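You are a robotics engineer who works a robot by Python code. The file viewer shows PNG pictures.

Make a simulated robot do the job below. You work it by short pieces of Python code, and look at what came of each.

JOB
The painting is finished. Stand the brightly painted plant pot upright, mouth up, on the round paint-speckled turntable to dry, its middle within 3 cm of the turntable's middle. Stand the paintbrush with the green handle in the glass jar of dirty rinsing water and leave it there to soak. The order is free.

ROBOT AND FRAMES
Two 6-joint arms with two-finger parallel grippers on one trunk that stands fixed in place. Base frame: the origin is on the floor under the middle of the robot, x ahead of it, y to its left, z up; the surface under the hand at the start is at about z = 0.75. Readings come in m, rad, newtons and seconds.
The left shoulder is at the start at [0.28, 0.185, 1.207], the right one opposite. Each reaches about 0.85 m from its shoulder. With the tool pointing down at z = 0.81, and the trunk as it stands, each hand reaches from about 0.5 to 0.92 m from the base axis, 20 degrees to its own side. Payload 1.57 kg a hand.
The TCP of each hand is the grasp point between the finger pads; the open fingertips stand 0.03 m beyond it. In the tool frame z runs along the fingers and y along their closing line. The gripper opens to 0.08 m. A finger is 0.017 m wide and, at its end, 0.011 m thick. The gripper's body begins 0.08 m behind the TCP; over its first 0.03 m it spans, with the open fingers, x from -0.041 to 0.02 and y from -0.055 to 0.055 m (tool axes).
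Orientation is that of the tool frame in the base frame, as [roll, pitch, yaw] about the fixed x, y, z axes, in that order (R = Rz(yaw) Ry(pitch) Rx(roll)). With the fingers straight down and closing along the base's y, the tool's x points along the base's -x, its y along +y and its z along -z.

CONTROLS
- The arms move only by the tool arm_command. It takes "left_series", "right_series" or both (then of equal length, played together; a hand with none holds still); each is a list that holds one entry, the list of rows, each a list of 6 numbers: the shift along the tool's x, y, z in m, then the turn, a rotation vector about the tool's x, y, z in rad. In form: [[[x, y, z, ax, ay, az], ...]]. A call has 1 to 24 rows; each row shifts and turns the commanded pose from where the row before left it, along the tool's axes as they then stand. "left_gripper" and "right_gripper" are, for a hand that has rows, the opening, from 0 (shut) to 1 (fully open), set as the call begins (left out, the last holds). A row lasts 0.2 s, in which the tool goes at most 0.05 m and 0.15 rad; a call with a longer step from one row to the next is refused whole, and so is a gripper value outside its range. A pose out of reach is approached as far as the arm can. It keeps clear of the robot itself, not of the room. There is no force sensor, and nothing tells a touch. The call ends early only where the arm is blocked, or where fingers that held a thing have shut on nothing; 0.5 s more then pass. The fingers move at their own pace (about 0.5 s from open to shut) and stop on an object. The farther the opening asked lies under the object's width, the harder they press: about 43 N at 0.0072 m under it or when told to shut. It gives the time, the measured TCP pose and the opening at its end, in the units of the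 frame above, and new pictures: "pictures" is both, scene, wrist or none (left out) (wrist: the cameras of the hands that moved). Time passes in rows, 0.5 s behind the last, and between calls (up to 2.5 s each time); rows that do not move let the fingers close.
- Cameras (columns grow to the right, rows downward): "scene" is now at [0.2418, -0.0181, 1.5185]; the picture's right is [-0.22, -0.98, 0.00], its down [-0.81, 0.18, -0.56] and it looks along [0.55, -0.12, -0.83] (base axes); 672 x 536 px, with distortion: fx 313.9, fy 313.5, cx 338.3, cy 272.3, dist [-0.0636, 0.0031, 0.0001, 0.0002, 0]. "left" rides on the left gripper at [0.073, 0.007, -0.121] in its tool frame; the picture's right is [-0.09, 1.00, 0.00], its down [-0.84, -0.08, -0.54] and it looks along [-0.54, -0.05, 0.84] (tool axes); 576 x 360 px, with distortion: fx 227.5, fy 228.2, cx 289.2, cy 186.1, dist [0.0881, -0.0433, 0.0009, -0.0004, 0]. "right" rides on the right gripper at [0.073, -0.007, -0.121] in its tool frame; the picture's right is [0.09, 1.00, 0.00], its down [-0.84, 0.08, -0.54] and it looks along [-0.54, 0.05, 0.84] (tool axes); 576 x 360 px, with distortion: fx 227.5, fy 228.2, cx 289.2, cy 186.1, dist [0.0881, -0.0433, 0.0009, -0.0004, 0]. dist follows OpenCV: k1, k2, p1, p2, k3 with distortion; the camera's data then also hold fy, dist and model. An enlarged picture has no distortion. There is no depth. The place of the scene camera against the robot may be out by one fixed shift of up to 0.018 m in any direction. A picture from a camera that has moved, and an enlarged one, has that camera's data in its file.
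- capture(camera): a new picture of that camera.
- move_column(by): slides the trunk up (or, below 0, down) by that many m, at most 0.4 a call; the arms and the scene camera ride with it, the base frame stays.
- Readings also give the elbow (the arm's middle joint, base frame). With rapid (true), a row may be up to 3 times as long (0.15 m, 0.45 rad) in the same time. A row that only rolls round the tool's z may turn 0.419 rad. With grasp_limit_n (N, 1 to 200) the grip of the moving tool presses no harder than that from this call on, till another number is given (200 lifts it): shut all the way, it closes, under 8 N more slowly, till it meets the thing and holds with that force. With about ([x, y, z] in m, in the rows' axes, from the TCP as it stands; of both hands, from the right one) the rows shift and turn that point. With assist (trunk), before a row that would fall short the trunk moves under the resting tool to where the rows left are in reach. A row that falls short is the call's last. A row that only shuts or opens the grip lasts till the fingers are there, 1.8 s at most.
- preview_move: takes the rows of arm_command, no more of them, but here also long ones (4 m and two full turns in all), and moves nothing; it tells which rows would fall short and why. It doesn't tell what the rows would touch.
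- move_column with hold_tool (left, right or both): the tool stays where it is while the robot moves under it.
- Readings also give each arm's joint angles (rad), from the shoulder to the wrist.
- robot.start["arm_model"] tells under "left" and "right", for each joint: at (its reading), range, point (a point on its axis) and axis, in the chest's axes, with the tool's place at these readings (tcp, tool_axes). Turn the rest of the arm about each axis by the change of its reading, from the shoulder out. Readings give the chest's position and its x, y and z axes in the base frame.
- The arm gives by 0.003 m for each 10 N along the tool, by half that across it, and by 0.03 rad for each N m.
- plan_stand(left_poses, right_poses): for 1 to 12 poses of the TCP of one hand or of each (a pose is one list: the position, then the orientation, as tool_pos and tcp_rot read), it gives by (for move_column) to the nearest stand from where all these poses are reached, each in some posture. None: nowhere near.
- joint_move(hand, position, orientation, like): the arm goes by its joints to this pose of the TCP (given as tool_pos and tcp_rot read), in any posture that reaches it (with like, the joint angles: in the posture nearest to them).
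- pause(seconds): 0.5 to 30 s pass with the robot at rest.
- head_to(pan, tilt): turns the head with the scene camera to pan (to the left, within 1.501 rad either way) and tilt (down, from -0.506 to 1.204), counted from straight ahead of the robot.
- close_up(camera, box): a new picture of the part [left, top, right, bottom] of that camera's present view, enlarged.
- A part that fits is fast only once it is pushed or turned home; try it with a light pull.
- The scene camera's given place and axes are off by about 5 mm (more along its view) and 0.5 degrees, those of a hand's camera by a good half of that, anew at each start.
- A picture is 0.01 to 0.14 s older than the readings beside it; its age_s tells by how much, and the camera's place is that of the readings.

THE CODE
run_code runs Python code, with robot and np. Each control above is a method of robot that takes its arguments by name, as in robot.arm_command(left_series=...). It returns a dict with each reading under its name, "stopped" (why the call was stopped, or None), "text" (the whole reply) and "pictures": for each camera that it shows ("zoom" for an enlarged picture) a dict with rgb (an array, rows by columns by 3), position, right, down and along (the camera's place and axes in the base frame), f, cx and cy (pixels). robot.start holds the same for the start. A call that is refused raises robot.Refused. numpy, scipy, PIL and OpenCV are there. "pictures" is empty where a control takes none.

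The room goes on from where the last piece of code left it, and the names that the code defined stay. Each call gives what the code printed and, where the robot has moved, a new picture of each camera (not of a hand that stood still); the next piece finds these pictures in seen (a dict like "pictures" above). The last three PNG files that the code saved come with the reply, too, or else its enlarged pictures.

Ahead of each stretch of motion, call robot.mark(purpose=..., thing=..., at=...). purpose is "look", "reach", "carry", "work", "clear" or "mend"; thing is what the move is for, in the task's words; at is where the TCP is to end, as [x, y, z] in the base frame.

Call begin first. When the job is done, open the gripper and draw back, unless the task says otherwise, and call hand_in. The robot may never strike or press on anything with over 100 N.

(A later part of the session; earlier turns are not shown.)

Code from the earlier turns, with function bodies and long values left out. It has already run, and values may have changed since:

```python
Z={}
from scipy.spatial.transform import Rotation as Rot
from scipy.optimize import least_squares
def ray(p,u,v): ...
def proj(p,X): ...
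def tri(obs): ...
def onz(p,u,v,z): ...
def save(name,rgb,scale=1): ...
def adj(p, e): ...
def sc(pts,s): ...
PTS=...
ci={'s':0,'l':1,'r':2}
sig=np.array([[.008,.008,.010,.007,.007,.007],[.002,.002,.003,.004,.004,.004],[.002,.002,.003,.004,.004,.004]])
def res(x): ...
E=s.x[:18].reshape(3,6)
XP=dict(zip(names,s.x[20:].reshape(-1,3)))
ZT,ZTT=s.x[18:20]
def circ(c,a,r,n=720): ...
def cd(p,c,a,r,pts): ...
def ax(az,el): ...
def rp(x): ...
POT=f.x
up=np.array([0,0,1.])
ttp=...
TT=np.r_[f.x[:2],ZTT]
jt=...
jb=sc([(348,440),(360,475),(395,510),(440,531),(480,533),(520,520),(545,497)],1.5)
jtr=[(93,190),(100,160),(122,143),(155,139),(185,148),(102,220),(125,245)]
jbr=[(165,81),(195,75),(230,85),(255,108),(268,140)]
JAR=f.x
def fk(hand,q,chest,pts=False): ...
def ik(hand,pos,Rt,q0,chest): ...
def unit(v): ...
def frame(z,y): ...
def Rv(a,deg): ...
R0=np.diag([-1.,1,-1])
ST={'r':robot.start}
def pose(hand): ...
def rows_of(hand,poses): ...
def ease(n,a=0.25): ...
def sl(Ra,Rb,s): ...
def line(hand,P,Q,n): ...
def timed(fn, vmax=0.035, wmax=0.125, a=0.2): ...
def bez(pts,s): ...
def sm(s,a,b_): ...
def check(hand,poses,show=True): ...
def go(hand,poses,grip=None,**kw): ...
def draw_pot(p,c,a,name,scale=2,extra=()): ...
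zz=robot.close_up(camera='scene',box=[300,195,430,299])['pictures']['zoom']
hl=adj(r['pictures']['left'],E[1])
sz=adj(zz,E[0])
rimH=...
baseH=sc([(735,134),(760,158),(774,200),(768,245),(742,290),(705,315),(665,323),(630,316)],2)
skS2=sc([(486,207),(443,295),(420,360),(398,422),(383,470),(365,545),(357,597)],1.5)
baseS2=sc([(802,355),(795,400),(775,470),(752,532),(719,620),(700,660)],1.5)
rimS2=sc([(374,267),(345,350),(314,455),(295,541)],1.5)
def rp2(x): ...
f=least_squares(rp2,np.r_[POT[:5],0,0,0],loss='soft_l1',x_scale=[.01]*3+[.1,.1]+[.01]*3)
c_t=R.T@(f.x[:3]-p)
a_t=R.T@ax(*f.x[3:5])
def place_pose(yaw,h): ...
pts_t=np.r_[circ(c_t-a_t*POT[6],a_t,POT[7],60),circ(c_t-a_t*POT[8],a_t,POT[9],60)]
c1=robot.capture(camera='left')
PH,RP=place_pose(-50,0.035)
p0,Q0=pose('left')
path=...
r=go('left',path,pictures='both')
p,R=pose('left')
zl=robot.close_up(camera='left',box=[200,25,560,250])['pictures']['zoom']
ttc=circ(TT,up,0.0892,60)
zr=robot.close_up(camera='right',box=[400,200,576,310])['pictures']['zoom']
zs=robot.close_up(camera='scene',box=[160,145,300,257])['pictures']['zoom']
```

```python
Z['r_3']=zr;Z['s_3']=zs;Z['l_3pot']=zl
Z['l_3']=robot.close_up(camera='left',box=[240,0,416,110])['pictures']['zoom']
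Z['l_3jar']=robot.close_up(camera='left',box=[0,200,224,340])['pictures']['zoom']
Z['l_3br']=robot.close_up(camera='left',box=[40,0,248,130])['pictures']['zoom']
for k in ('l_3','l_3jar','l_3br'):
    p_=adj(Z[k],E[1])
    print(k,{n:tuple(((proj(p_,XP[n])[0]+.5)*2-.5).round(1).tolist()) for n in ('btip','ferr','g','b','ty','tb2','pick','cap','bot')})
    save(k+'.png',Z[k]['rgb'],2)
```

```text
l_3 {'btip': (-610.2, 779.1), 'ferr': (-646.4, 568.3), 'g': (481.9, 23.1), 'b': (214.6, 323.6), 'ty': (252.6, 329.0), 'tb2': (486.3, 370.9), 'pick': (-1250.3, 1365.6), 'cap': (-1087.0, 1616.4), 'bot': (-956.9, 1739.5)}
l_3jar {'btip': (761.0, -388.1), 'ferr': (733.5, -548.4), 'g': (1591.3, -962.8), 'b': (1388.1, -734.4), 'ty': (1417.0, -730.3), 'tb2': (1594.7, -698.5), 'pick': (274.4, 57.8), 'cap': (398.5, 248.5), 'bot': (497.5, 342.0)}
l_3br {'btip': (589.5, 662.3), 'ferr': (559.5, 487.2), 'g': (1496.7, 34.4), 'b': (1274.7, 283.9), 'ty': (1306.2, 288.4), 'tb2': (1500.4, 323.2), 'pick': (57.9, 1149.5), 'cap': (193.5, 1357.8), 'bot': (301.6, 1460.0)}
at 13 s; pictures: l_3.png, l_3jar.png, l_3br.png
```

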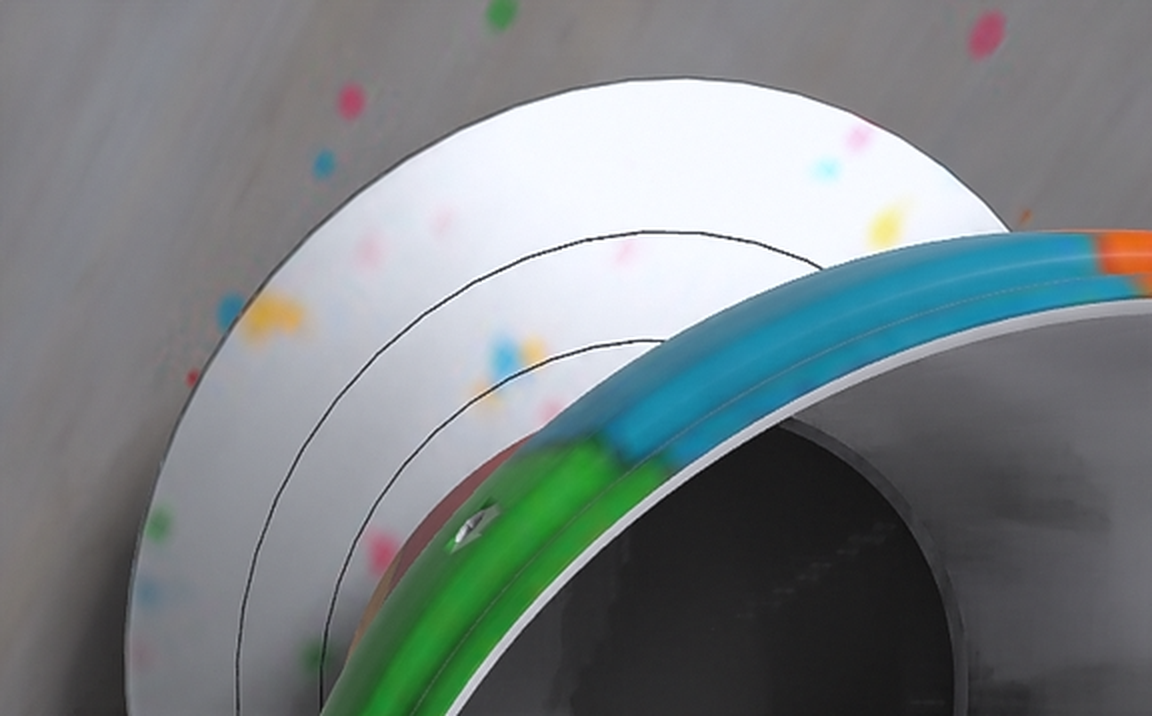

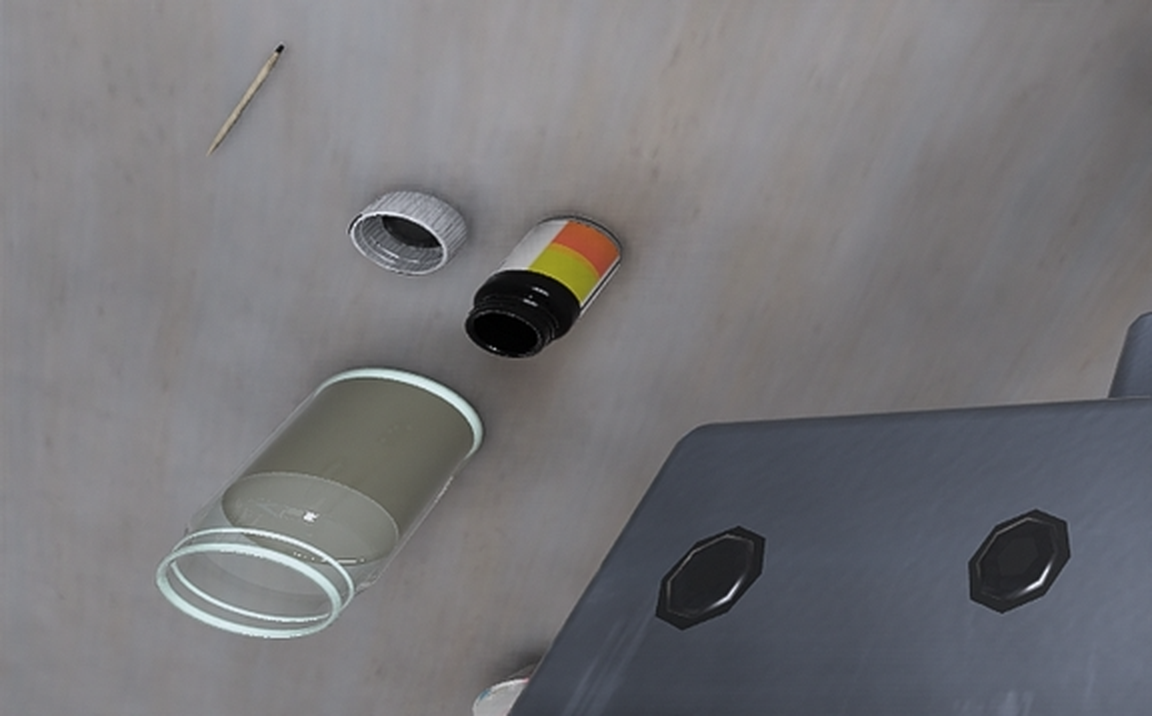

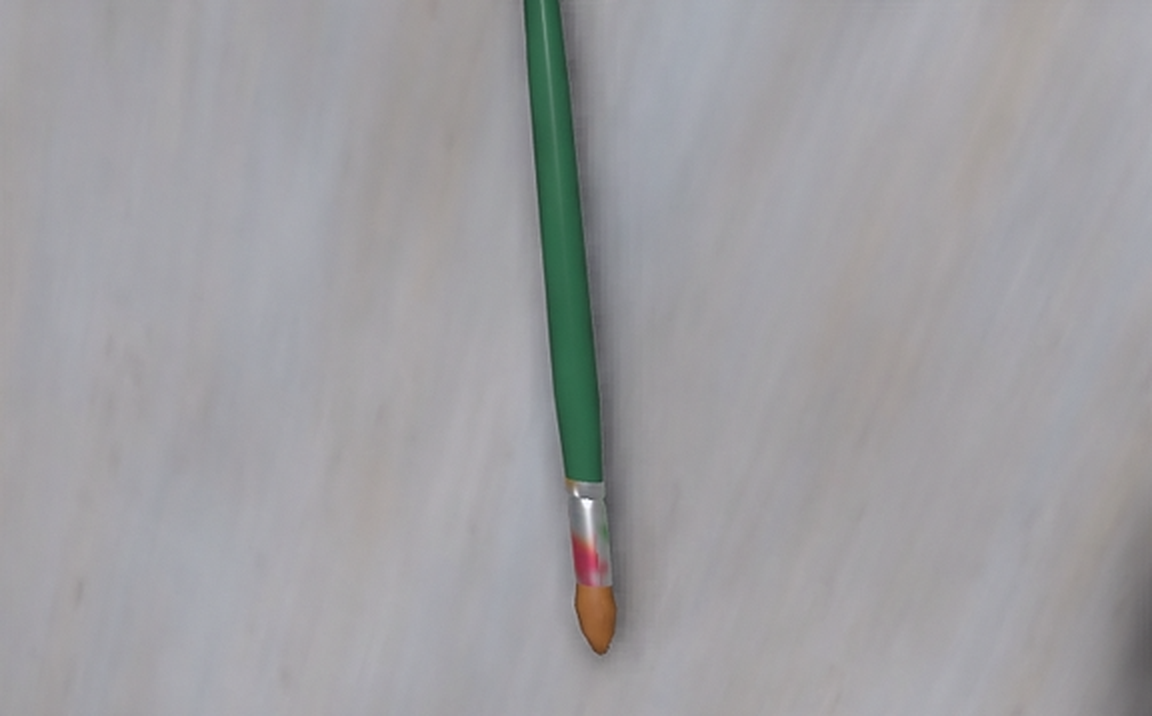

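```python
def add(n,k,u,v,s=2):
    (uu,vv),=sc([(u,v)],s);PTS.setdefault(n,[]).append((k,uu,vv))
for n,u,v in (('bend',564,49),('g',752,491),('b',583,475),('o',226,660.5),('ty',609,589),('tb2',655,654),('pk',686.5,467),('b2',659,471.5),('pk2',851,613),('tp2',559,661)): add(n,'l_2',u,v)
for n,u,v in (('btip',256,257),('bend',832,110),('g',711,538),('b',570.5,498),('ty',668,617),('tb2',660,683),('pk',669,505.5),('b2',641,506),('pk2',804,516),('tp2',569,678)): add(n,'r_2',u,v)
for n,u,v in (('btip',1050,736),('bend',545,1021),('g',328,595),('b',524.5,596),('o',958,326),('tp',596,257),('tr',693,187),('tb',636,157),('pk',405,616),('b2',437,607.5)): add(n,'s_2',u,v)
for n,u,v in (('g',374.5,791),('b',550,791),('o',939,549.5),('ty',500,687),('tb2',453,624),('tr',701,425),('pk2',254.5,665.5),('tp2',549,608)): add(n,'s_3',u,v,1.5)
for n,u,v in (('g',501,11),('b',234,313),('ty',272,315),('tb2',505,356),('pk',351,101),('b2',323.5,163),('pk2',987,35),('tp2',384,553)): add(n,'l_3',u,v)
for n,u,v in (('pick',280,48),('cap',401,243),('bot',505,333)): add(n,'l_3jar',u,v)
add('btip','l_3br',601,655)
for n,u,v in (('pk',345,22),('b2',327.5,25.5),('pk2',458,129),('tp2',261,142)): add(n,'l_tt',u,v,1)
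PTS.pop('ferr')
def grp(k): return k[0]+({'2':'2','3':'3','4':'4','5':'5','6':'6'}.get(k[2],'0'))
def bundle():
    global E,ZT,ZTT,XP,PN
    names=list(PTS);gs=sorted({grp(k) for n in names for k,_,_ in PTS[n]});ng=len(gs)
    X0=np.array([tri([(Z[k],u,v) for k,u,v in PTS[n]])[0] for n in names])
    sn=np.array([.0007]*3+[.0015]*3)
    def res(x):
        E=x[:18].reshape(3,6);zt,ztt=x[18:20];N=x[20:20+6*ng].reshape(-1,6);X=x[20+6*ng:].reshape(-1,3);r=list((E/sig).ravel())+list((N/sn).ravel())
        cams={}
        for n,P in zip(names,X):
            for k,u,v in PTS[n]:
                if k not in cams: cams[k]=adj(Z[k],E[ci[k[0]]]+N[gs.index(grp(k))])
                c=cams[k];d=P-c['position'];w=d@c['along']
                sg=1.5 if n in('btip','bend','cap','bot','pick','j1','j2','j3','hole','ty') else 0.7
                r+=[(c['f']*(d@c['right'])/w+c['cx']-u)/sg,(c['f']*(d@c['down'])/w+c['cy']-v)/sg]
            if n in('g','b','o','pk','b2','pk2') or n.startswith('z'): r.append((P[2]-zt)/0.0002)
            if n=='pick': r.append((P[2]-zt-0.001)/0.0005)
            if n[0]=='t': r.append((P[2]-ztt)/0.0002)
        return np.array(r)
    s=least_squares(res,np.r_[np.zeros(18),0.755,0.8,np.zeros(6*ng),X0.ravel()])
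    E=s.x[:18].reshape(3,6);ZT,ZTT=s.x[18:20];PN=dict(zip(gs,s.x[20:20+6*ng].reshape(-1,6)));XP=dict(zip(names,s.x[20+6*ng:].reshape(-1,3)))
    print(E,'ZT,ZTT',ZT,ZTT,'rms',np.sqrt(np.mean(s.fun**2)),'sd',np.sqrt(np.diag(np.linalg.inv(s.jac.T@s.jac)))[18:20]);print(PN)
    for n in ('btip','bend','bot','cap'): print(n,XP[n])
bundle()
def cam(k): return adj(Z[k],E[ci[k[0]]]+PN.get(grp(k),0))
f=least_squares(lambda x:cd(cam('l_tt'),np.r_[x[:2],ZTT],up,x[2],ttp),[0.87,0.12,0.08]);print('tt',f.x);TT=np.r_[f.x[:2],ZTT]
jtl=sc([(161,575),(180,554),(225,546),(275,556),(320,580),(336,606),(315,629),(275,635),(225,626),(180,603)],2)
jbl=sc([(335,380),(370,372),(415,380),(455,400),(477,428)],2)
f=least_squares(lambda x:np.r_[cd(cam('s_jar'),x[:3],up,x[3],jt),cd(cam('r_jar'),x[:3],up,x[3],jtr),cd(cam('l_3jar'),x[:3],up,x[3],jtl),cd(cam('s_jar'),np.r_[x[:2],x[5]],up,x[4],jb),cd(cam('r_jar'),np.r_[x[:2],x[5]],up,x[4],jbr),cd(cam('l_3jar'),np.r_[x[:2],x[5]],up,x[4],jbl)],JAR);print('jar',f.x,np.abs(f.fun).max());JAR=f.x
A={k:cam(k) for k in Z}
f=least_squares(rp,POT,loss='soft_l1',x_scale=[.01]*3+[.1,.1]+[.01]*5);print('pot',f.x,np.sqrt(np.mean(f.fun**2)));POT=f.x
rim3=sc([(300,365),(345,277),(400,210),(455,162),(540,115),(620,87),(700,78),(780,87),(860,125),(920,190),(950,270),(950,360),(920,455),(860,545),(780,618),(690,668),(600,696),(520,701),(450,691)],2)
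base3=sc([(520,138),(565,175),(592,230),(590,300),(562,365),(515,410),(460,433),(410,436),(365,425)],2)
rimS3=sc([(200,200),(215,148),(265,100),(335,63),(405,47),(570,93),(586,135),(480,256),(410,279),(330,285),(260,273),(215,240)],1.5)
baseS3=sc([(420,537),(460,549),(505,549),(560,537),(610,510),(643,472),(653,440)],1.5)
baseR3=sc([(380,455),(430,439),(480,432),(525,437),(565,454)],2)
def rp3(x):
    c=x[:3];a=unit([x[3],x[4],1]);R_,H,rb,hs,rs=POT[5:]
    return np.r_[cd(cam('l_3pot'),c,a,R_,rim3),cd(cam('l_3pot'),c-a*(H-0.002),a,rb-0.001,base3),cd(cam('s_3'),c,a,R_,rimS3),cd(cam('s_3'),c-a*H,a,rb,baseS3),cd(cam('r_3'),c-a*H,a,rb,baseR3)]
f=least_squares(rp3,[0.88,0.133,0.97,0,0],loss='soft_l1',x_scale=[.01]*3+[.1,.1]);print('held',f.x,np.sqrt(np.mean(f.fun**2)))
hc=f.x[:3];ha=unit([f.x[3],f.x[4],1]);print('base',hc-ha*POT[6],'gap',(hc-ha*POT[6])[2]-ZTT)
```

```text
[[ 0.0008 -0.0203  0.0073 -0.0108 -0.0017 -0.0218]
 [-0.0038  0.0069  0.0001 -0.0021  0.0009 -0.0243]
 [ 0.0088 -0.0124 -0.0059 -0.0369 -0.0167  0.0037]] ZT,ZTT 0.7662228719492062 0.8202034821542062 rms 6.464074681096734 sd [0.0027 0.0025]
{'l0': array([-0.0002, -0.0003,  0.    , -0.0013, -0.0011,  0.0054]), 'l2': array([-0.0013,  0.002 , -0.0015, -0.0026, -0.0018, -0.0004]), 'l3': array([ 0.001 , -0.0008,  0.0014,  0.0036,  0.003 , -0.0084]), 'r0': array([-0.0008,  0.0039,  0.0015, -0.0025,  0.0009, -0.0182]), 'r2': array([ 0.0019, -0.0054, -0.0019, -0.0027, -0.0033,  0.0187]), 's0': array([-0.0002,  0.0006, -0.0001, -0.0012, -0.0006,  0.0029]), 's2': array([ 0.    , -0.0001,  0.0004,  0.0003,  0.0002,  0.0003]), 's3': array([ 0.0002, -0.0007, -0.0002,  0.0004,  0.0004, -0.0042])}
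btip [ 0.6964 -0.0274  0.77  ]
bend [0.626  0.1327 0.7694]
bot [ 0.719  -0.3012  0.8025]
cap [ 0.6693 -0.3182  0.7723]
tt [0.8757 0.1297 0.0867]
jar [ 0.6863 -0.4347  0.8338  0.0274  0.0305  0.7667] 9.16747878716993
pot [ 0.7183 -0.1394  0.8339  1.002   0.1293  0.0599  0.1257  0.0488  0.0217
  0.0638] 2.177959706870897
held [0.8804 0.1278 0.9734 0.0081 0.0053] 4.316057193048566
base [0.8794 0.1272 0.8477] gap 0.027510962606396516
at 13 s; pictures: none, as the robot has not moved
```

```python
for n in PTS:
    print(n,[(k,tuple((proj(cam(k),XP[n])[0]-[u,v]).round(1).tolist())) for k,u,v in PTS[n]])
for k in Z: print(k,Z[k]['position'],Z[k]['along'],Z[k]['f'],Z[k]['cx'],Z[k]['cy'])
```

```text
btip [('s_br', (0.4, -1.2)), ('l_br', (2.2, 0.4)), ('r_br', (0.4, 0.1)), ('r_2', (-4.6, 4.5)), ('s_2', (1.3, 1.9)), ('l_3br', (-2.4, -2.9))]
bend [('s_br', (0.2, -1.2)), ('l_br', (-0.3, 1.4)), ('r_br', (3.4, 1.6)), ('l_2', (0.4, -1.5)), ('r_2', (-1.4, -1.8)), ('s_2', (0.5, 0.7))]
hole [('s_pot2', (0.0, -0.6)), ('l_rim', (0.1, -0.6))]
j1 [('s_pot2', (0.0, 1.9)), ('l_rim', (-0.2, -4.4)), ('r_pot', (-1.4, 8.8))]
j2 [('s_pot2', (-0.2, -0.2)), ('l_rim', (0.0, -3.0)), ('r_pot', (-1.0, 3.8))]
j3 [('s_pot', (-0.4, 4.4)), ('l_pot', (-0.6, -4.3)), ('r_pot', (-1.4, 7.6))]
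pick [('s_pot', (1.5, -0.7)), ('l_pot', (3.2, -0.9)), ('r_pot', (-2.4, 5.1)), ('l_3jar', (-5.4, -2.1))]
ty [('s_br', (0.3, -0.4)), ('l_tt', (0.0, 2.3)), ('l_2', (-0.6, 1.9)), ('r_2', (2.9, -7.8)), ('s_3', (0.0, -1.0)), ('l_3', (0.3, 0.6))]
tp [('s_br', (-0.2, 0.1)), ('l_tt', (-0.5, 0.5)), ('s_2', (-0.4, 0.4))]
tr [('s_br', (-0.3, 0.1)), ('l_tt', (-0.2, -0.1)), ('s_2', (-0.6, 0.2)), ('s_3', (0.6, -0.4))]
tb [('s_br', (-0.4, 0.4)), ('l_tt', (-0.3, 0.9)), ('s_2', (0.1, 0.6))]
tb2 [('s_br', (-0.1, 0.3)), ('l_tt', (-0.1, 2.1)), ('r_br', (0.0, -3.5)), ('l_2', (-0.3, 1.7)), ('r_2', (4.9, -9.0)), ('s_3', (-0.1, -1.3)), ('l_3', (1.2, 2.4))]
g [('s_br', (0.8, -0.7)), ('l_tt', (-0.7, 1.2)), ('r_br', (1.2, -4.2)), ('l_2', (-0.5, 0.9)), ('r_2', (5.6, -11.8)), ('s_2', (0.3, -0.4)), ('s_3', (0.5, -2.5)), ('l_3', (2.7, 2.3))]
b [('s_br', (-0.2, -0.8)), ('l_tt', (-0.3, 1.6)), ('r_br', (0.9, -2.8)), ('l_2', (-0.2, 0.3)), ('r_2', (3.9, -7.3)), ('s_2', (-0.1, -0.6)), ('s_3', (0.3, -1.7)), ('l_3', (0.9, 1.9))]
o [('s_br', (-0.6, -0.8)), ('l_tt', (0.5, 0.1)), ('l_2', (-1.2, -0.8)), ('s_2', (-0.2, 0.1)), ('s_3', (0.2, 0.1))]
bot [('s_pot', (0.2, 1.6)), ('r_jar', (-1.2, 2.8)), ('l_3jar', (-1.3, -2.7))]
cap [('s_pot', (0.9, 1.3)), ('r_jar', (-1.4, 3.5)), ('l_3jar', (-1.8, -4.5))]
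pk [('l_2', (-0.4, 0.9)), ('r_2', (4.4, -9.6)), ('s_2', (0.4, -0.7)), ('l_3', (1.9, 2.0)), ('l_tt', (-0.6, 1.2))]
b2 [('l_2', (-0.3, 0.7)), ('r_2', (4.6, -9.1)), ('s_2', (0.1, -0.4)), ('l_3', (2.0, 2.3)), ('l_tt', (-0.7, 0.9))]
pk2 [('l_2', (2.6, -4.3)), ('r_2', (-28.3, 56.4)), ('s_3', (-1.3, 6.9)), ('l_3', (-7.6, -12.1)), ('l_tt', (1.6, -7.8))]
tp2 [('l_2', (-0.6, 1.3)), ('r_2', (4.4, -7.3)), ('s_3', (-0.1, -1.1)), ('l_3', (0.4, 2.1)), ('l_tt', (0.3, 1.2))]
s_pot [ 0.2418 -0.0181  1.5185] [ 0.5515 -0.122  -0.8252] 1300.9 75.7 278.5
s_br [ 0.2418 -0.0181  1.5185] [ 0.5515 -0.122  -0.8252] 1102.6 616.1 295.1
l_pot [0.5262 0.1163 1.169 ] [ 0.5401 -0.05   -0.8401] 641.1 760.3 264.4
l_br [0.5262 0.1163 1.169 ] [ 0.5401 -0.05   -0.8401] 1033.2 377.8 474.0
l_tt [0.5262 0.1163 1.169 ] [ 0.5401 -0.05   -0.8401] 827.8 192.8 40.2
r_pot [ 0.4644 -0.2915  1.2688] [ 0.5384  0.051  -0.8412] 868.8 154.6 286.6
r_jar [ 0.4644 -0.2915  1.2688] [ 0.5384  0.051  -0.8412] 1177.1 558.2 389.3
r_br [ 0.4644 -0.2915  1.2688] [ 0.5384  0.051  -0.8412] 592.8 -143.1 169.4
l_rim [0.5262 0.1163 1.169 ] [ 0.5401 -0.05   -0.8401] 940.5 863.2 228.2
s_pot2 [ 0.2418 -0.0181  1.5185] [ 0.5515 -0.122  -0.8252] 2096.3 109.3 243.7
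s_jar [ 0.2418 -0.0181  1.5185] [ 0.5515 -0.122  -0.8252] 2051.4 -404.0 284.1
l_2 [0.5273 0.1166 1.0591] [ 0.5387 -0.0496 -0.841 ] 516.9 226.0 170.7
r_2 [ 0.465  -0.2913  1.159 ] [ 0.5403  0.0486 -0.8401] 692.7 -233.6 138.1
s_2 [ 0.2417 -0.018   1.4082] [ 0.5515 -0.1219 -0.8253] 1210.1 665.3 365.3
l_pre [0.7443 0.0464 0.9079] [-0.0073 -0.9948 -0.1014] 227.5 289.2 186.1
r_3 [ 0.4651 -0.2897  1.159 ] [ 0.5384  0.0505 -0.8412] 748.8 -353.1 -41.9
s_3 [ 0.2418 -0.018   1.4085] [ 0.5515 -0.1219 -0.8252] 1445.3 848.4 607.3
l_3pot [0.794  0.1439 1.0886] [ 0.3151 -0.386  -0.8671] 367.7 142.2 257.3
l_3 [0.794  0.1439 1.0886] [ 0.3151 -0.386  -0.8671] 761.6 162.7 602.4
l_3jar [0.794  0.1439 1.0886] [ 0.3151 -0.386  -0.8671] 579.0 736.1 -32.3
l_3br [0.794  0.1439 1.0886] [ 0.3151 -0.386  -0.8671] 632.6 683.3 507.9
at 13 s; pictures: none, as the robot has not moved
```

```python
PTS['pk2']=[o for o in PTS['pk2'] if o[0]!='r_2']
def refit():
    global TT,JAR,POT,A
    f=least_squares(lambda x:cd(cam('l_tt'),np.r_[x[:2],ZTT],up,x[2],ttp),[0.87,0.12,0.08]);print('tt',f.x);TT=np.r_[f.x[:2],ZTT]
    f=least_squares(lambda x:np.r_[cd(cam('s_jar'),x[:3],up,x[3],jt),cd(cam('r_jar'),x[:3],up,x[3],jtr),cd(cam('l_3jar'),x[:3],up,x[3],jtl),cd(cam('s_jar'),np.r_[x[:2],x[5]],up,x[4],jb),cd(cam('r_jar'),np.r_[x[:2],x[5]],up,x[4],jbr),cd(cam('l_3jar'),np.r_[x[:2],x[5]],up,x[4],jbl)],JAR);print('jar',f.x,np.abs(f.fun).max());JAR=f.x
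    A={k:cam(k) for k in Z}
    f=least_squares(rp,POT,loss='soft_l1',x_scale=[.01]*3+[.1,.1]+[.01]*5);print('pot',f.x,np.sqrt(np.mean(f.fun**2)));POT=f.x
bundle();refit()
f=least_squares(rp3,[0.88,0.133,0.97,0,0],loss='soft_l1',x_scale=[.01]*3+[.1,.1]);print('held',f.x,np.sqrt(np.mean(f.fun**2)))
hc=f.x[:3];ha=unit([f.x[3],f.x[4],1]);print('base',hc-ha*POT[6],'gap',(hc-ha*POT[6])[2]-ZTT)
```

```text
[[-0.0007 -0.0042 -0.0028 -0.006  -0.0021 -0.002 ]
 [ 0.0016  0.0008 -0.     -0.0044  0.0032  0.0011]
 [ 0.0001  0.0002  0.0017 -0.0024 -0.0009 -0.0006]] ZT,ZTT 0.7500257275915676 0.8056076978207051 rms 0.3457505718860907 sd [0.0028 0.0026]
{'l0': array([ 0.0002, -0.0002,  0.0002, -0.0003,  0.0002,  0.0008]), 'l2': array([ 0.0001, -0.    , -0.0004, -0.0004,  0.0001, -0.0005]), 'l3': array([-0.0001,  0.0003,  0.0002,  0.0001,  0.0002, -0.0001]), 'r0': array([-0.0001,  0.0002,  0.0002, -0.0007, -0.001 ,  0.0007]), 'r2': array([ 0.0001, -0.0002, -0.0001,  0.0004,  0.0009, -0.0008]), 's0': array([-0.0001, -0.0002, -0.0002,  0.0001, -0.0002, -0.0002]), 's2': array([ 0.    ,  0.0001,  0.0001, -0.0003,  0.0001, -0.0001]), 's3': array([ 0.    ,  0.0001,  0.0001, -0.0001,  0.0001,  0.0002])}
btip [ 0.695  -0.0222  0.7552]
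bend [0.6255 0.1439 0.7531]
bot [ 0.7113 -0.3012  0.7924]
cap [ 0.6611 -0.3175  0.7611]
tt [0.8848 0.1362 0.09  ]
jar [ 0.6762 -0.4353  0.8239  0.0269  0.0298  0.7537] 1.7657621758789315
pot [ 0.7155 -0.1375  0.8197  0.9901  0.1388  0.0614  0.1275  0.0511  0.0222
  0.0654] 1.2035520205770234
held [0.8853 0.1325 0.9677 0.0025 0.0065] 1.4542209571790805
base [0.885  0.1317 0.8402] gap 0.03455160148092662
at 13 s; pictures: none, as the robot has not moved
```

```python
p,R=pose('left')
c_t=R.T@(hc-p);a_t=R.T@ha
Rp=Rot.from_rotvec(np.cross(ha,up)).as_matrix()@R
PP=TT+[0,0,-0.0007]-Rp@(c_t-a_t*POT[6]);print(PP)
robot.mark(purpose='carry',thing='brightly painted plant pot',at=PP.tolist())
ss=[0.15,0.42,0.68,0.86,0.96,1.0]
r=go('left',[(np.r_[(p+(PP-p)*min(1,s/0.68))[:2],(p+(PP-p)*s)[2]],sl(R,Rp,min(1,s/0.68))) for s in ss],pictures='both')
p,R=pose('left');ttc=circ(TT,up,0.09,60)
zr=robot.close_up(camera='right',box=[420,225,532,295])['pictures']['zoom']
draw_pot(adj(zr,E[2]),TT+up*POT[6],up,'b.png',extra=[ttc])
zs=robot.close_up(camera='scene',box=[175,160,295,256])['pictures']['zoom']
draw_pot(adj(zs,E[0]),TT+up*POT[6],up,'c.png',scale=1.5,extra=[ttc])
```

```text
[0.8355 0.0955 0.9291]
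stopped None pos [0.8357 0.0952 0.9286] err [ 0.0002 -0.0003 -0.0005] [ 0.0011 -0.0003 -0.0014] grip 0.0089 q [-0.194, 0.953, 0.0, 1.101, -0.094, 1.089, -0.642] chest [0.2809, -0.0001, 1.0965]
at 14 s; pictures: scene, left, b.png, c.png
```

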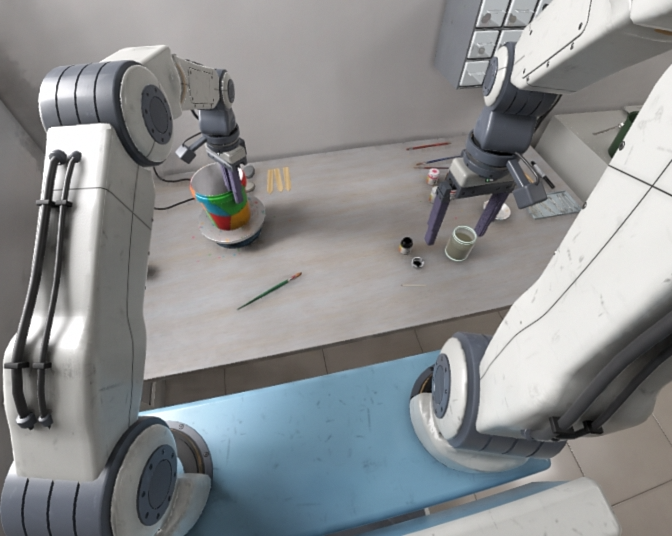

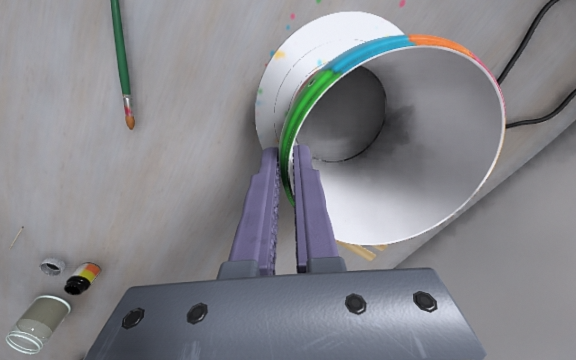

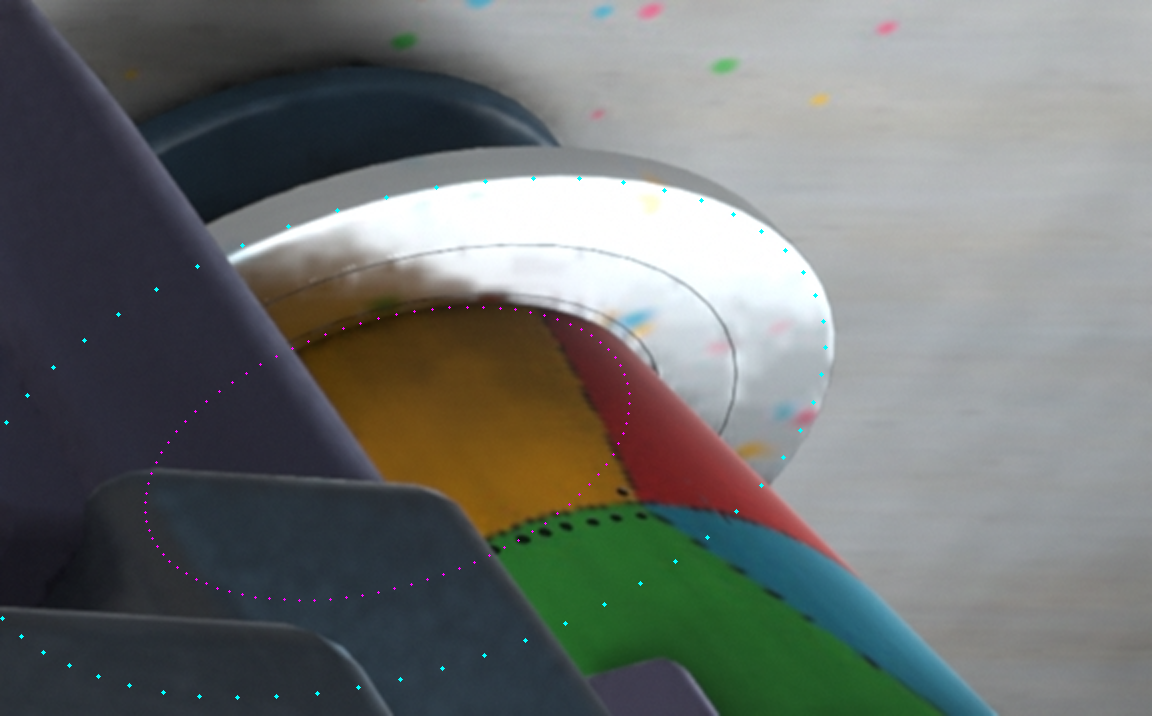

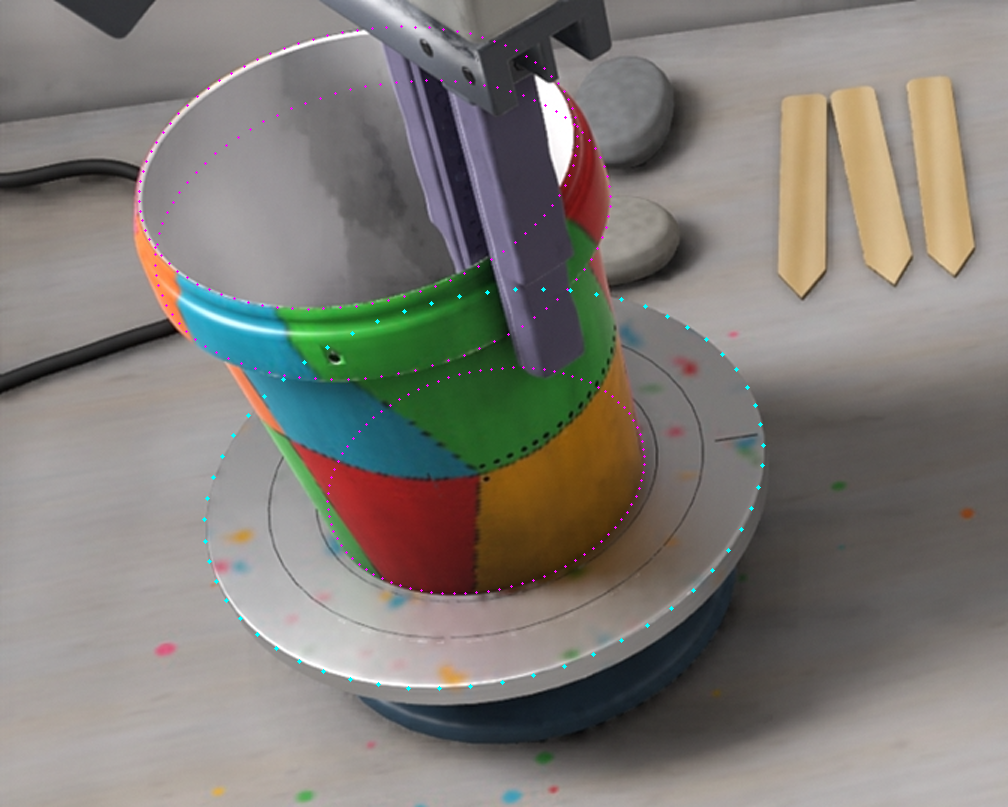

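```python
Z['l_4br']=robot.close_up(camera='left',box=[20,0,244,140])['pictures']['zoom']
PE=np.array([0.68,0.37,1.03]);RE=Rv(up,-20)@R0
p0,Q0=pose('left')
path=timed(lambda s:(bez([p0,p0+[0,0,0.07],p0+[0,0,0.12],p0+[0,0,0.13],PE],s),sl(Q0,RE,sm(s,0.45,1))),vmax=0.04,wmax=0.12)
check('left',path)
robot.mark(purpose='clear',thing='brightly painted plant pot',at=PE.tolist())
r=robot.arm_command(left_series=[[[0]*6]],left_gripper=0.65);ST['r']=r;print(r['left_grip_width'],r['left_tool_pos'],r['stopped'])
assert r['left_grip_width']>0.04
r=go('left',path,pictures='both')
zs=robot.close_up(camera='scene',box=[175,160,295,256])['pictures']['zoom']
draw_pot(adj(zs,E[0]),TT+up*POT[6],up,'c.png',scale=1.5,extra=[ttc])
```

```text
[0.836 0.095 0.941] [-0.19  0.94  0.    1.1  -0.09  1.11 -0.65] 0.0 wrist [0.832 0.077 1.165]
[0.836 0.095 0.967] [-0.19  0.9   0.    1.07 -0.09  1.17 -0.65] 0.0 wrist [0.832 0.077 1.192]
[0.834 0.098 1.005] [-0.19  0.86  0.    1.03 -0.09  1.26 -0.66] 0.0 wrist [0.831 0.08  1.229]
[0.823 0.118 1.034] [-0.15  0.78  0.    1.08 -0.08  1.29 -0.67] 0.0 wrist [0.82  0.101 1.258]
[0.809 0.142 1.041] [-0.11  0.71  0.    1.17 -0.06  1.26 -0.6 ] 0.0 wrist [0.808 0.129 1.266]
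[0.793 0.17  1.044] [-0.05  0.65  0.    1.28 -0.04  1.22 -0.55] 0.0 wrist [0.793 0.161 1.269]
[0.774 0.204 1.044] [ 0.03  0.59  0.    1.39 -0.03  1.17 -0.53] 0.0 wrist [0.774 0.198 1.269]
[0.755 0.237 1.042] [ 0.1   0.54  0.    1.48 -0.02  1.12 -0.54] 0.0 wrist [0.755 0.234 1.267]
[0.736 0.271 1.04 ] [ 0.18  0.5   0.    1.55 -0.01  1.09 -0.58] 0.0 wrist [0.736 0.269 1.265]
[0.718 0.304 1.037] [ 0.26  0.47  0.    1.61 -0.    1.06 -0.63] 0.0 wrist [0.718 0.303 1.262]
[0.699 0.337 1.033] [ 0.35  0.45  0.    1.65 -0.    1.04 -0.7 ] 0.0 wrist [0.699 0.336 1.258]
[0.686 0.36  1.031] [ 0.41  0.45  0.    1.67 -0.    1.02 -0.76] 0.0 wrist [0.686 0.36  1.256]
[0.68 0.37 1.03] [ 0.43  0.45  0.    1.68 -0.    1.02 -0.78] 0.0 wrist [0.68  0.37  1.255]
13 max 0.03837132789836977 0.11511890021398097
every row is in reach
0.0523 [0.8368, 0.0965, 0.9278] None
stopped None pos [0.6781 0.3693 1.0291] err [-0.0019 -0.0007 -0.0009] [-0.0001  0.0043  0.0035] grip 0.0523 q [0.431, 0.443, 0.0, 1.684, -0.002, 1.018, -0.777] chest [0.2809, -0.0001, 1.0965]
at 18 s; pictures: scene, left, c.png
```

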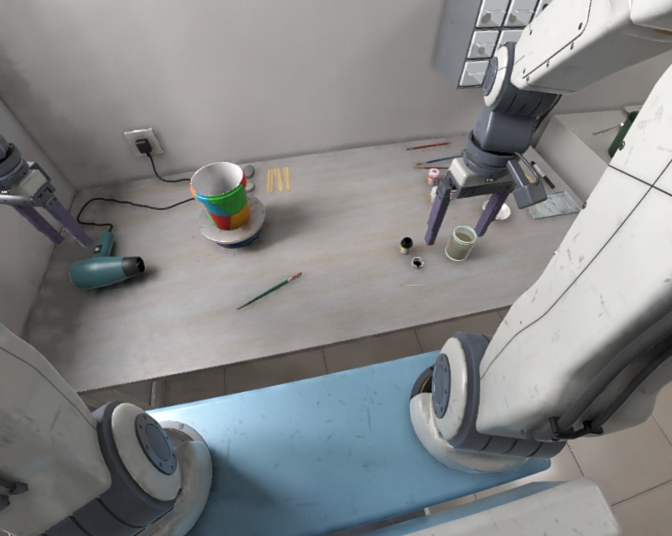

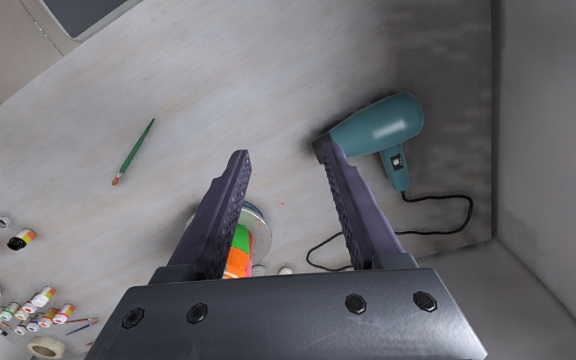

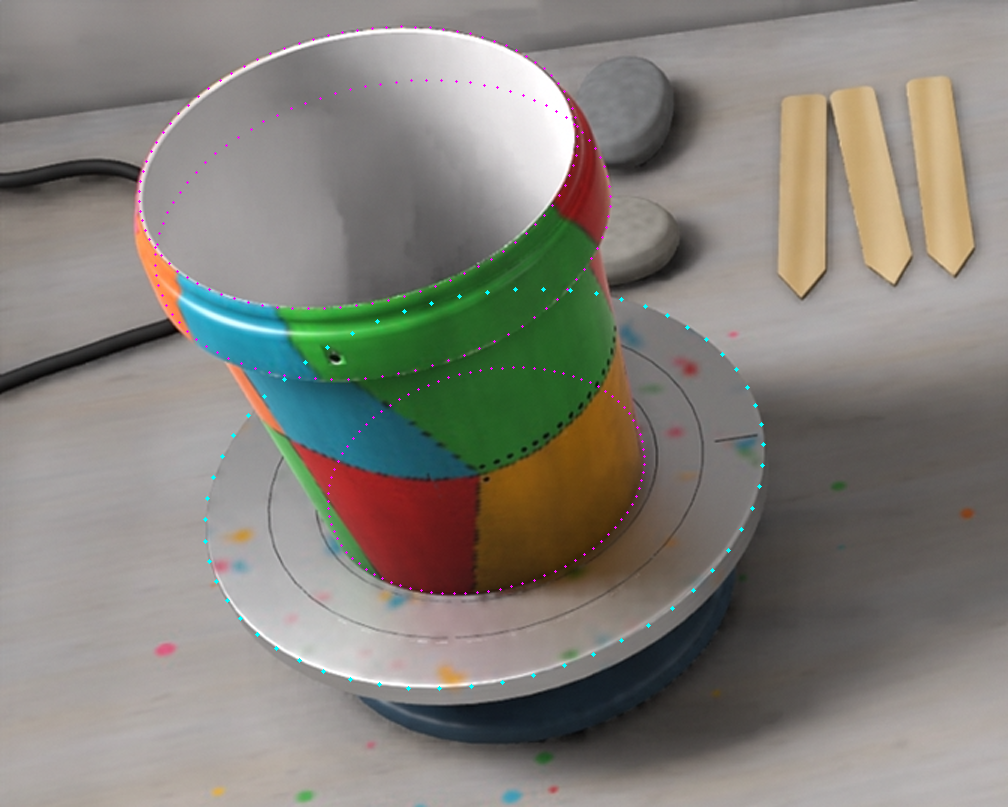

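```python
Z['l_5br']=robot.close_up(camera='left',box=[60,105,220,205])['pictures']['zoom']
b=unit((XP['btip']-XP['bend'])*[1,1,0]);tilt=np.radians(10)
zb=-up*np.cos(tilt)+b*np.sin(tilt);Rb=frame(zb,np.cross(-up,-b))
Gb=XP['btip']-b*0.106;Gb[2]=ZT+0.0025;Pb=Gb-zb*0.03
HB=Pb-zb*0.04
p0,Q0=pose('right')
path=timed(lambda s:(bez([p0,(p0+HB)/2+[0.02,0,0.07],HB-zb*0.1,HB],s),sl(Q0,Rb,sm(s,0,0.9))),vmax=0.042,wmax=0.13)
check('right',path)
robot.mark(purpose='reach',thing='paintbrush with the green handle',at=Pb.tolist())
pv=robot.preview_move(right_series=[rows_of('right',path)])
assert 'every row is in reach' in pv['text']
r=go('right',path,grip=0.45,pictures='both')
Z['r_6']=robot.close_up(camera='right',box=[140,70,460,270])['pictures']['zoom']
Z['l_6']=robot.close_up(camera='left',box=[50,105,210,205])['pictures']['zoom']
Z['s_6']=robot.close_up(camera='scene',box=[205,230,325,326])['pictures']['zoom']
for k in ('r_6','l_6','s_6'):
    save(k+'.png',Z[k]['rgb'],2)
    print(k,{n:tuple(((proj(cam(k),XP[n])[0]+.5)*2-.5).round(1).tolist()) for n in ('btip','bend')})
```

```text
[ 0.544 -0.273  1.034] [ 0.32 -0.    0.    2.3   0.    0.85 -0.32] 0.0 wrist [ 0.543 -0.273  1.259]
[ 0.552 -0.25   1.029] [ 0.24  0.01  0.    2.3   0.    0.83 -0.22] 0.0 wrist [ 0.552 -0.25   1.254]
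[ 0.565 -0.215  1.021] [ 0.1   0.04  0.    2.3  -0.    0.79 -0.04] 0.0 wrist [ 0.563 -0.214  1.246]
[ 0.577 -0.178  1.011] [-0.03  0.09  0.    2.29 -0.02  0.75  0.18] 0.0 wrist [ 0.573 -0.176  1.236]
[ 0.589 -0.141  0.999] [-0.16  0.15  0.    2.26 -0.04  0.71  0.43] 0.0 wrist [ 0.582 -0.136  1.224]
[ 0.599 -0.104  0.987] [-0.28  0.22  0.    2.22 -0.07  0.68  0.69] 0.0 wrist [ 0.59  -0.096  1.211]
[ 0.608 -0.071  0.974] [-0.38  0.29  0.    2.17 -0.11  0.66  0.94] 0.0 wrist [ 0.596 -0.059  1.198]
[ 0.615 -0.042  0.961] [-0.46  0.36  0.    2.11 -0.15  0.65  1.18] 0.0 wrist [ 0.602 -0.026  1.185]
[ 0.622 -0.014  0.947] [-0.53  0.44  0.    2.04 -0.18  0.66  1.4 ] 0.0 wrist [0.607 0.006 1.171]
[0.628 0.013 0.932] [-0.59  0.52  0.    1.97 -0.21  0.67  1.6 ] 0.0 wrist [0.613 0.037 1.155]
[0.634 0.038 0.913] [-0.64  0.61  0.    1.88 -0.23  0.69  1.8 ] 0.0 wrist [0.619 0.067 1.136]
[0.64  0.064 0.889] [-0.69  0.71  0.    1.78 -0.25  0.7   1.98] 0.0 wrist [0.625 0.097 1.111]
[0.646 0.083 0.857] [-0.72  0.82  0.    1.7  -0.26  0.7   2.09] 0.0 wrist [0.631 0.119 1.079]
[0.649 0.088 0.833] [-0.72  0.89  0.    1.66 -0.27  0.66  2.11] 0.0 wrist [0.633 0.124 1.054]
[0.649 0.087 0.821] [-0.72  0.91  0.    1.66 -0.28  0.64  2.12] 0.0 wrist [0.634 0.123 1.043]
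15 max 0.04041400773467657 0.12509934676889473
every row is in reach
stopped None pos [0.6492 0.0864 0.8195] err [-0.0002 -0.0004 -0.002 ] [-0.0001  0.0017  0.0001] grip 0.0358 q [-0.714, 0.916, 0.0, 1.655, -0.278, 0.649, 2.117] chest [0.2809, 0.0, 1.0965]
r_6 {'btip': (514.2, 526.1), 'bend': (585.9, -130.4)}
l_6 {'btip': (453.0, 578.8), 'bend': (739.7, 105.1)}
s_6 {'btip': (1092.2, 483.3), 'bend': (368.4, 891.8)}
at 21 s; pictures: scene, right, r_6.png, l_6.png, s_6.png
```

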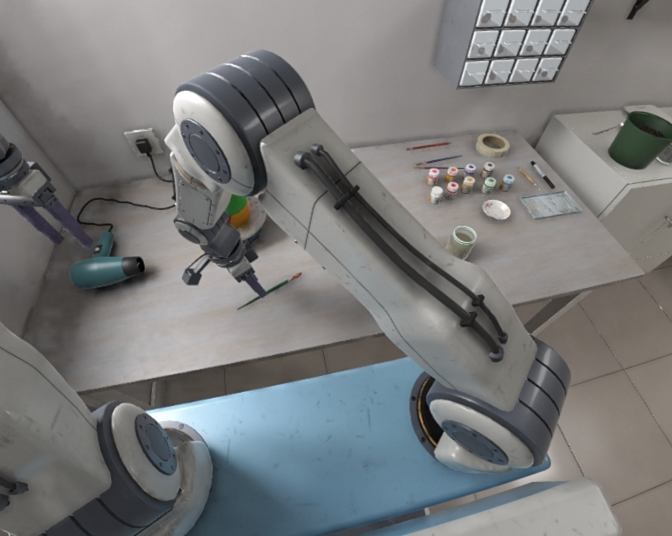

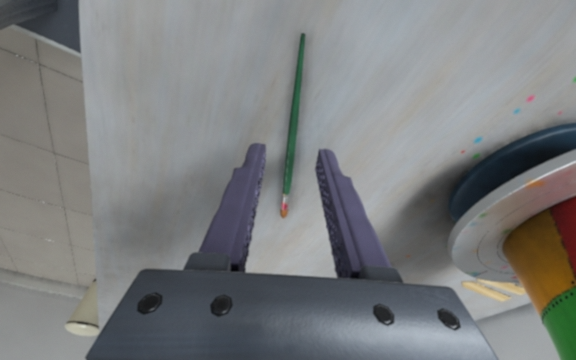

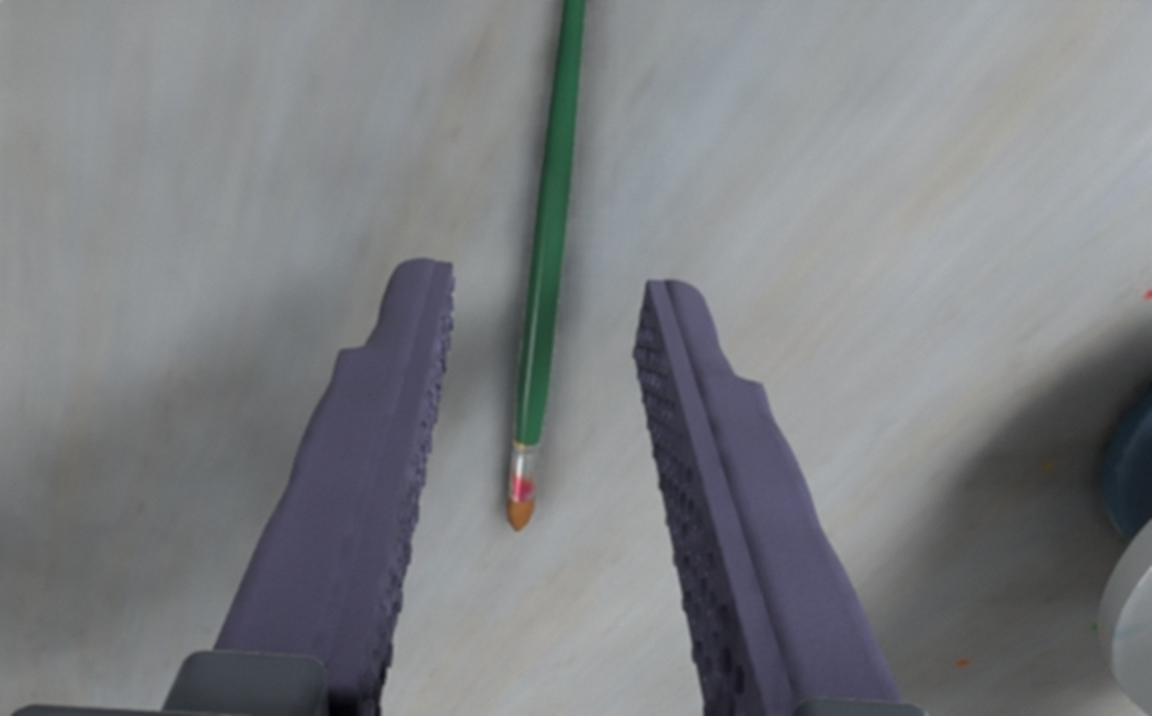

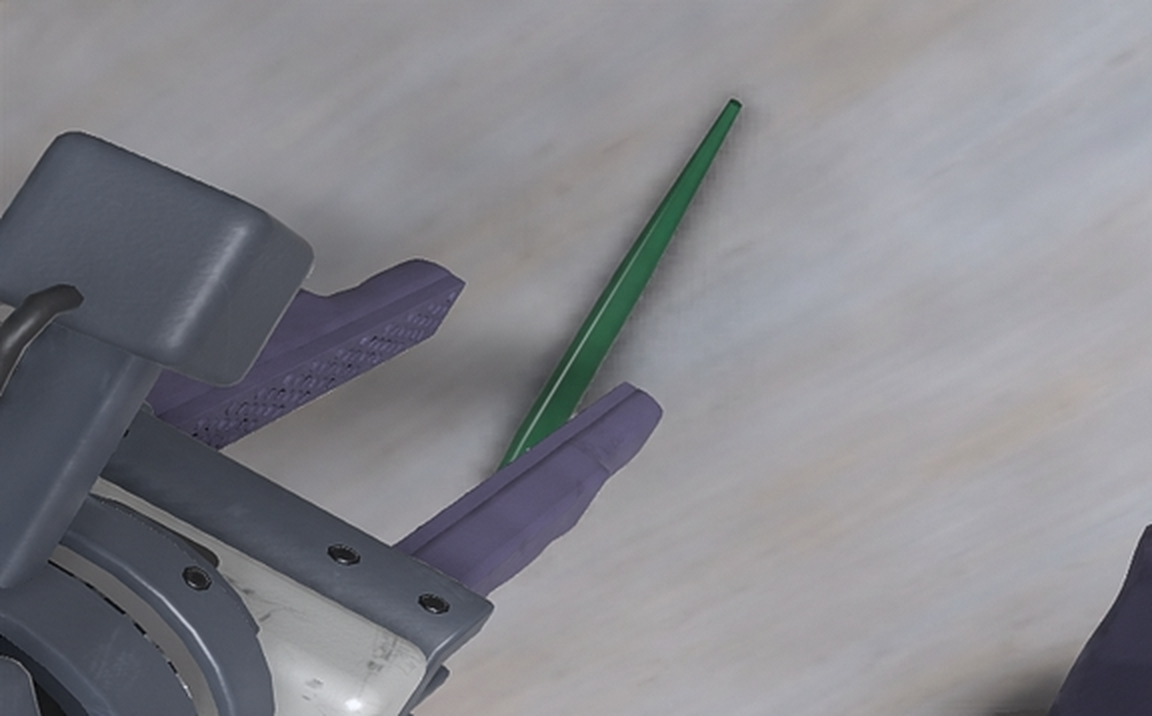

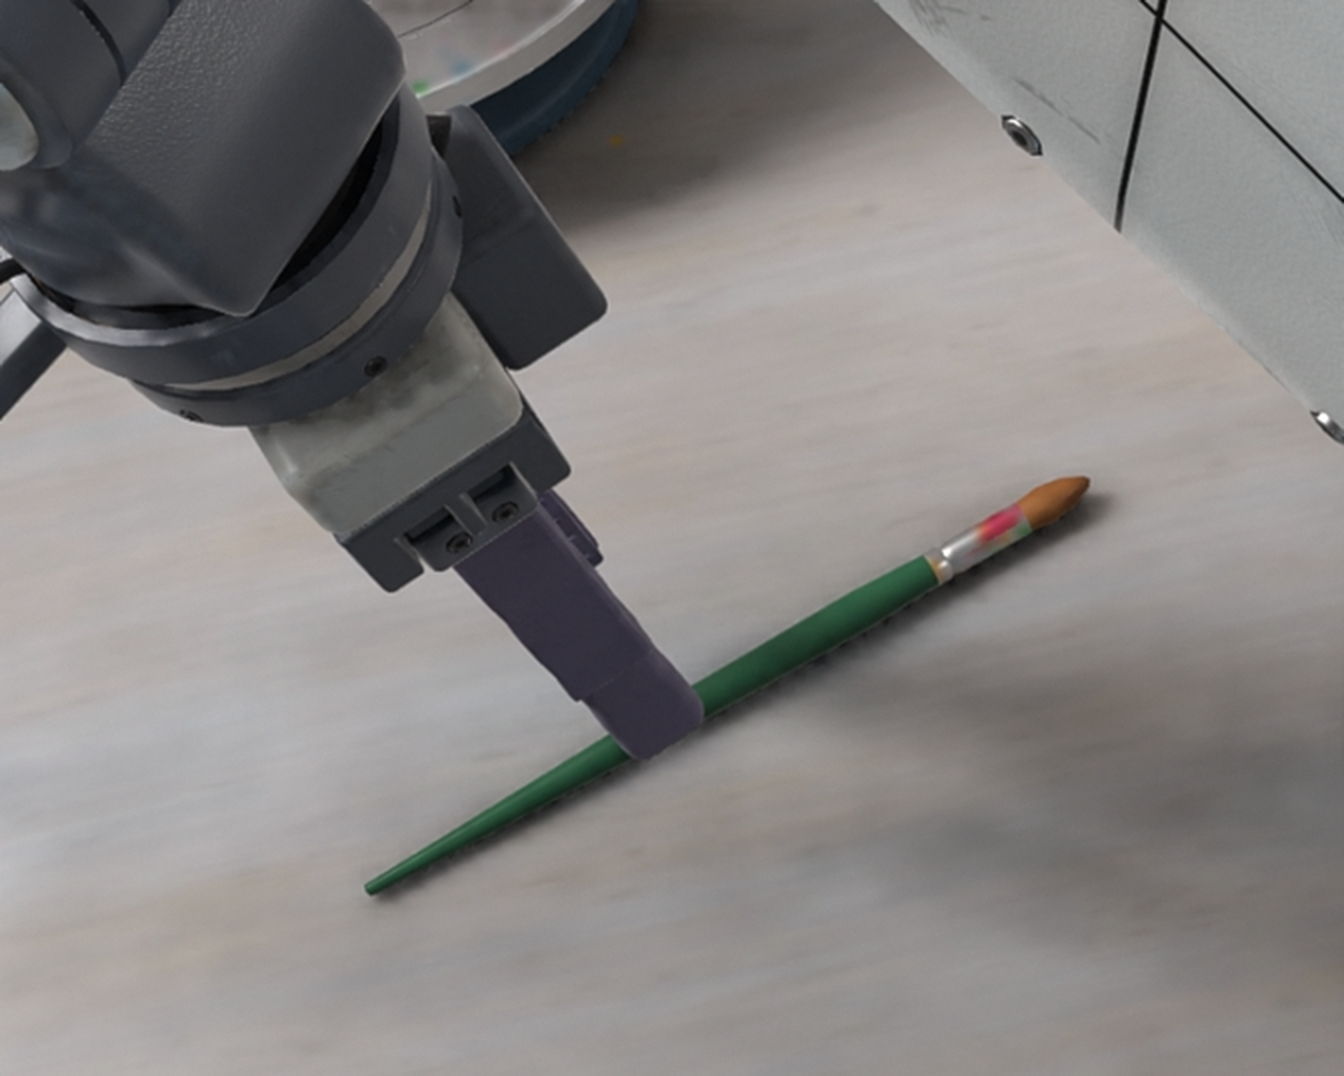

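```python
Z['r_6b']=robot.close_up(camera='right',box=[280,15,560,190])['pictures']['zoom']
save('a.png',Z['r_6b']['rgb'],2)
print({n:tuple(((proj(cam('r_6b'),XP[n])[0]+.5)*2-.5).round(1).tolist()) for n in ('bend','b','pk','b2')})
p,R=pose('right')
for (u,v,u2,v2) in ((452,263,466,283),(648,281,626,381)):
    X,e=tri([(cam('r_6'),*sc([(u,v)],2)[0]),(cam('l_6'),*sc([(u2,v2)],2)[0])]);print(X,e,R.T@(X-p))
```

```text
{'bend': (92.6, 86.4), 'b': (785.9, 514.2), 'pk': (989.7, 351.1), 'b2': (934.3, 401.3)}
[0.6301 0.0835 0.7928] [0.0007, 0.0007] [ 0.0092 -0.0187  0.0256]
[0.6644 0.0983 0.7932] [0.0009, 0.0009] [0.0096 0.0186 0.025 ]
at 21 s; pictures: a.png
```

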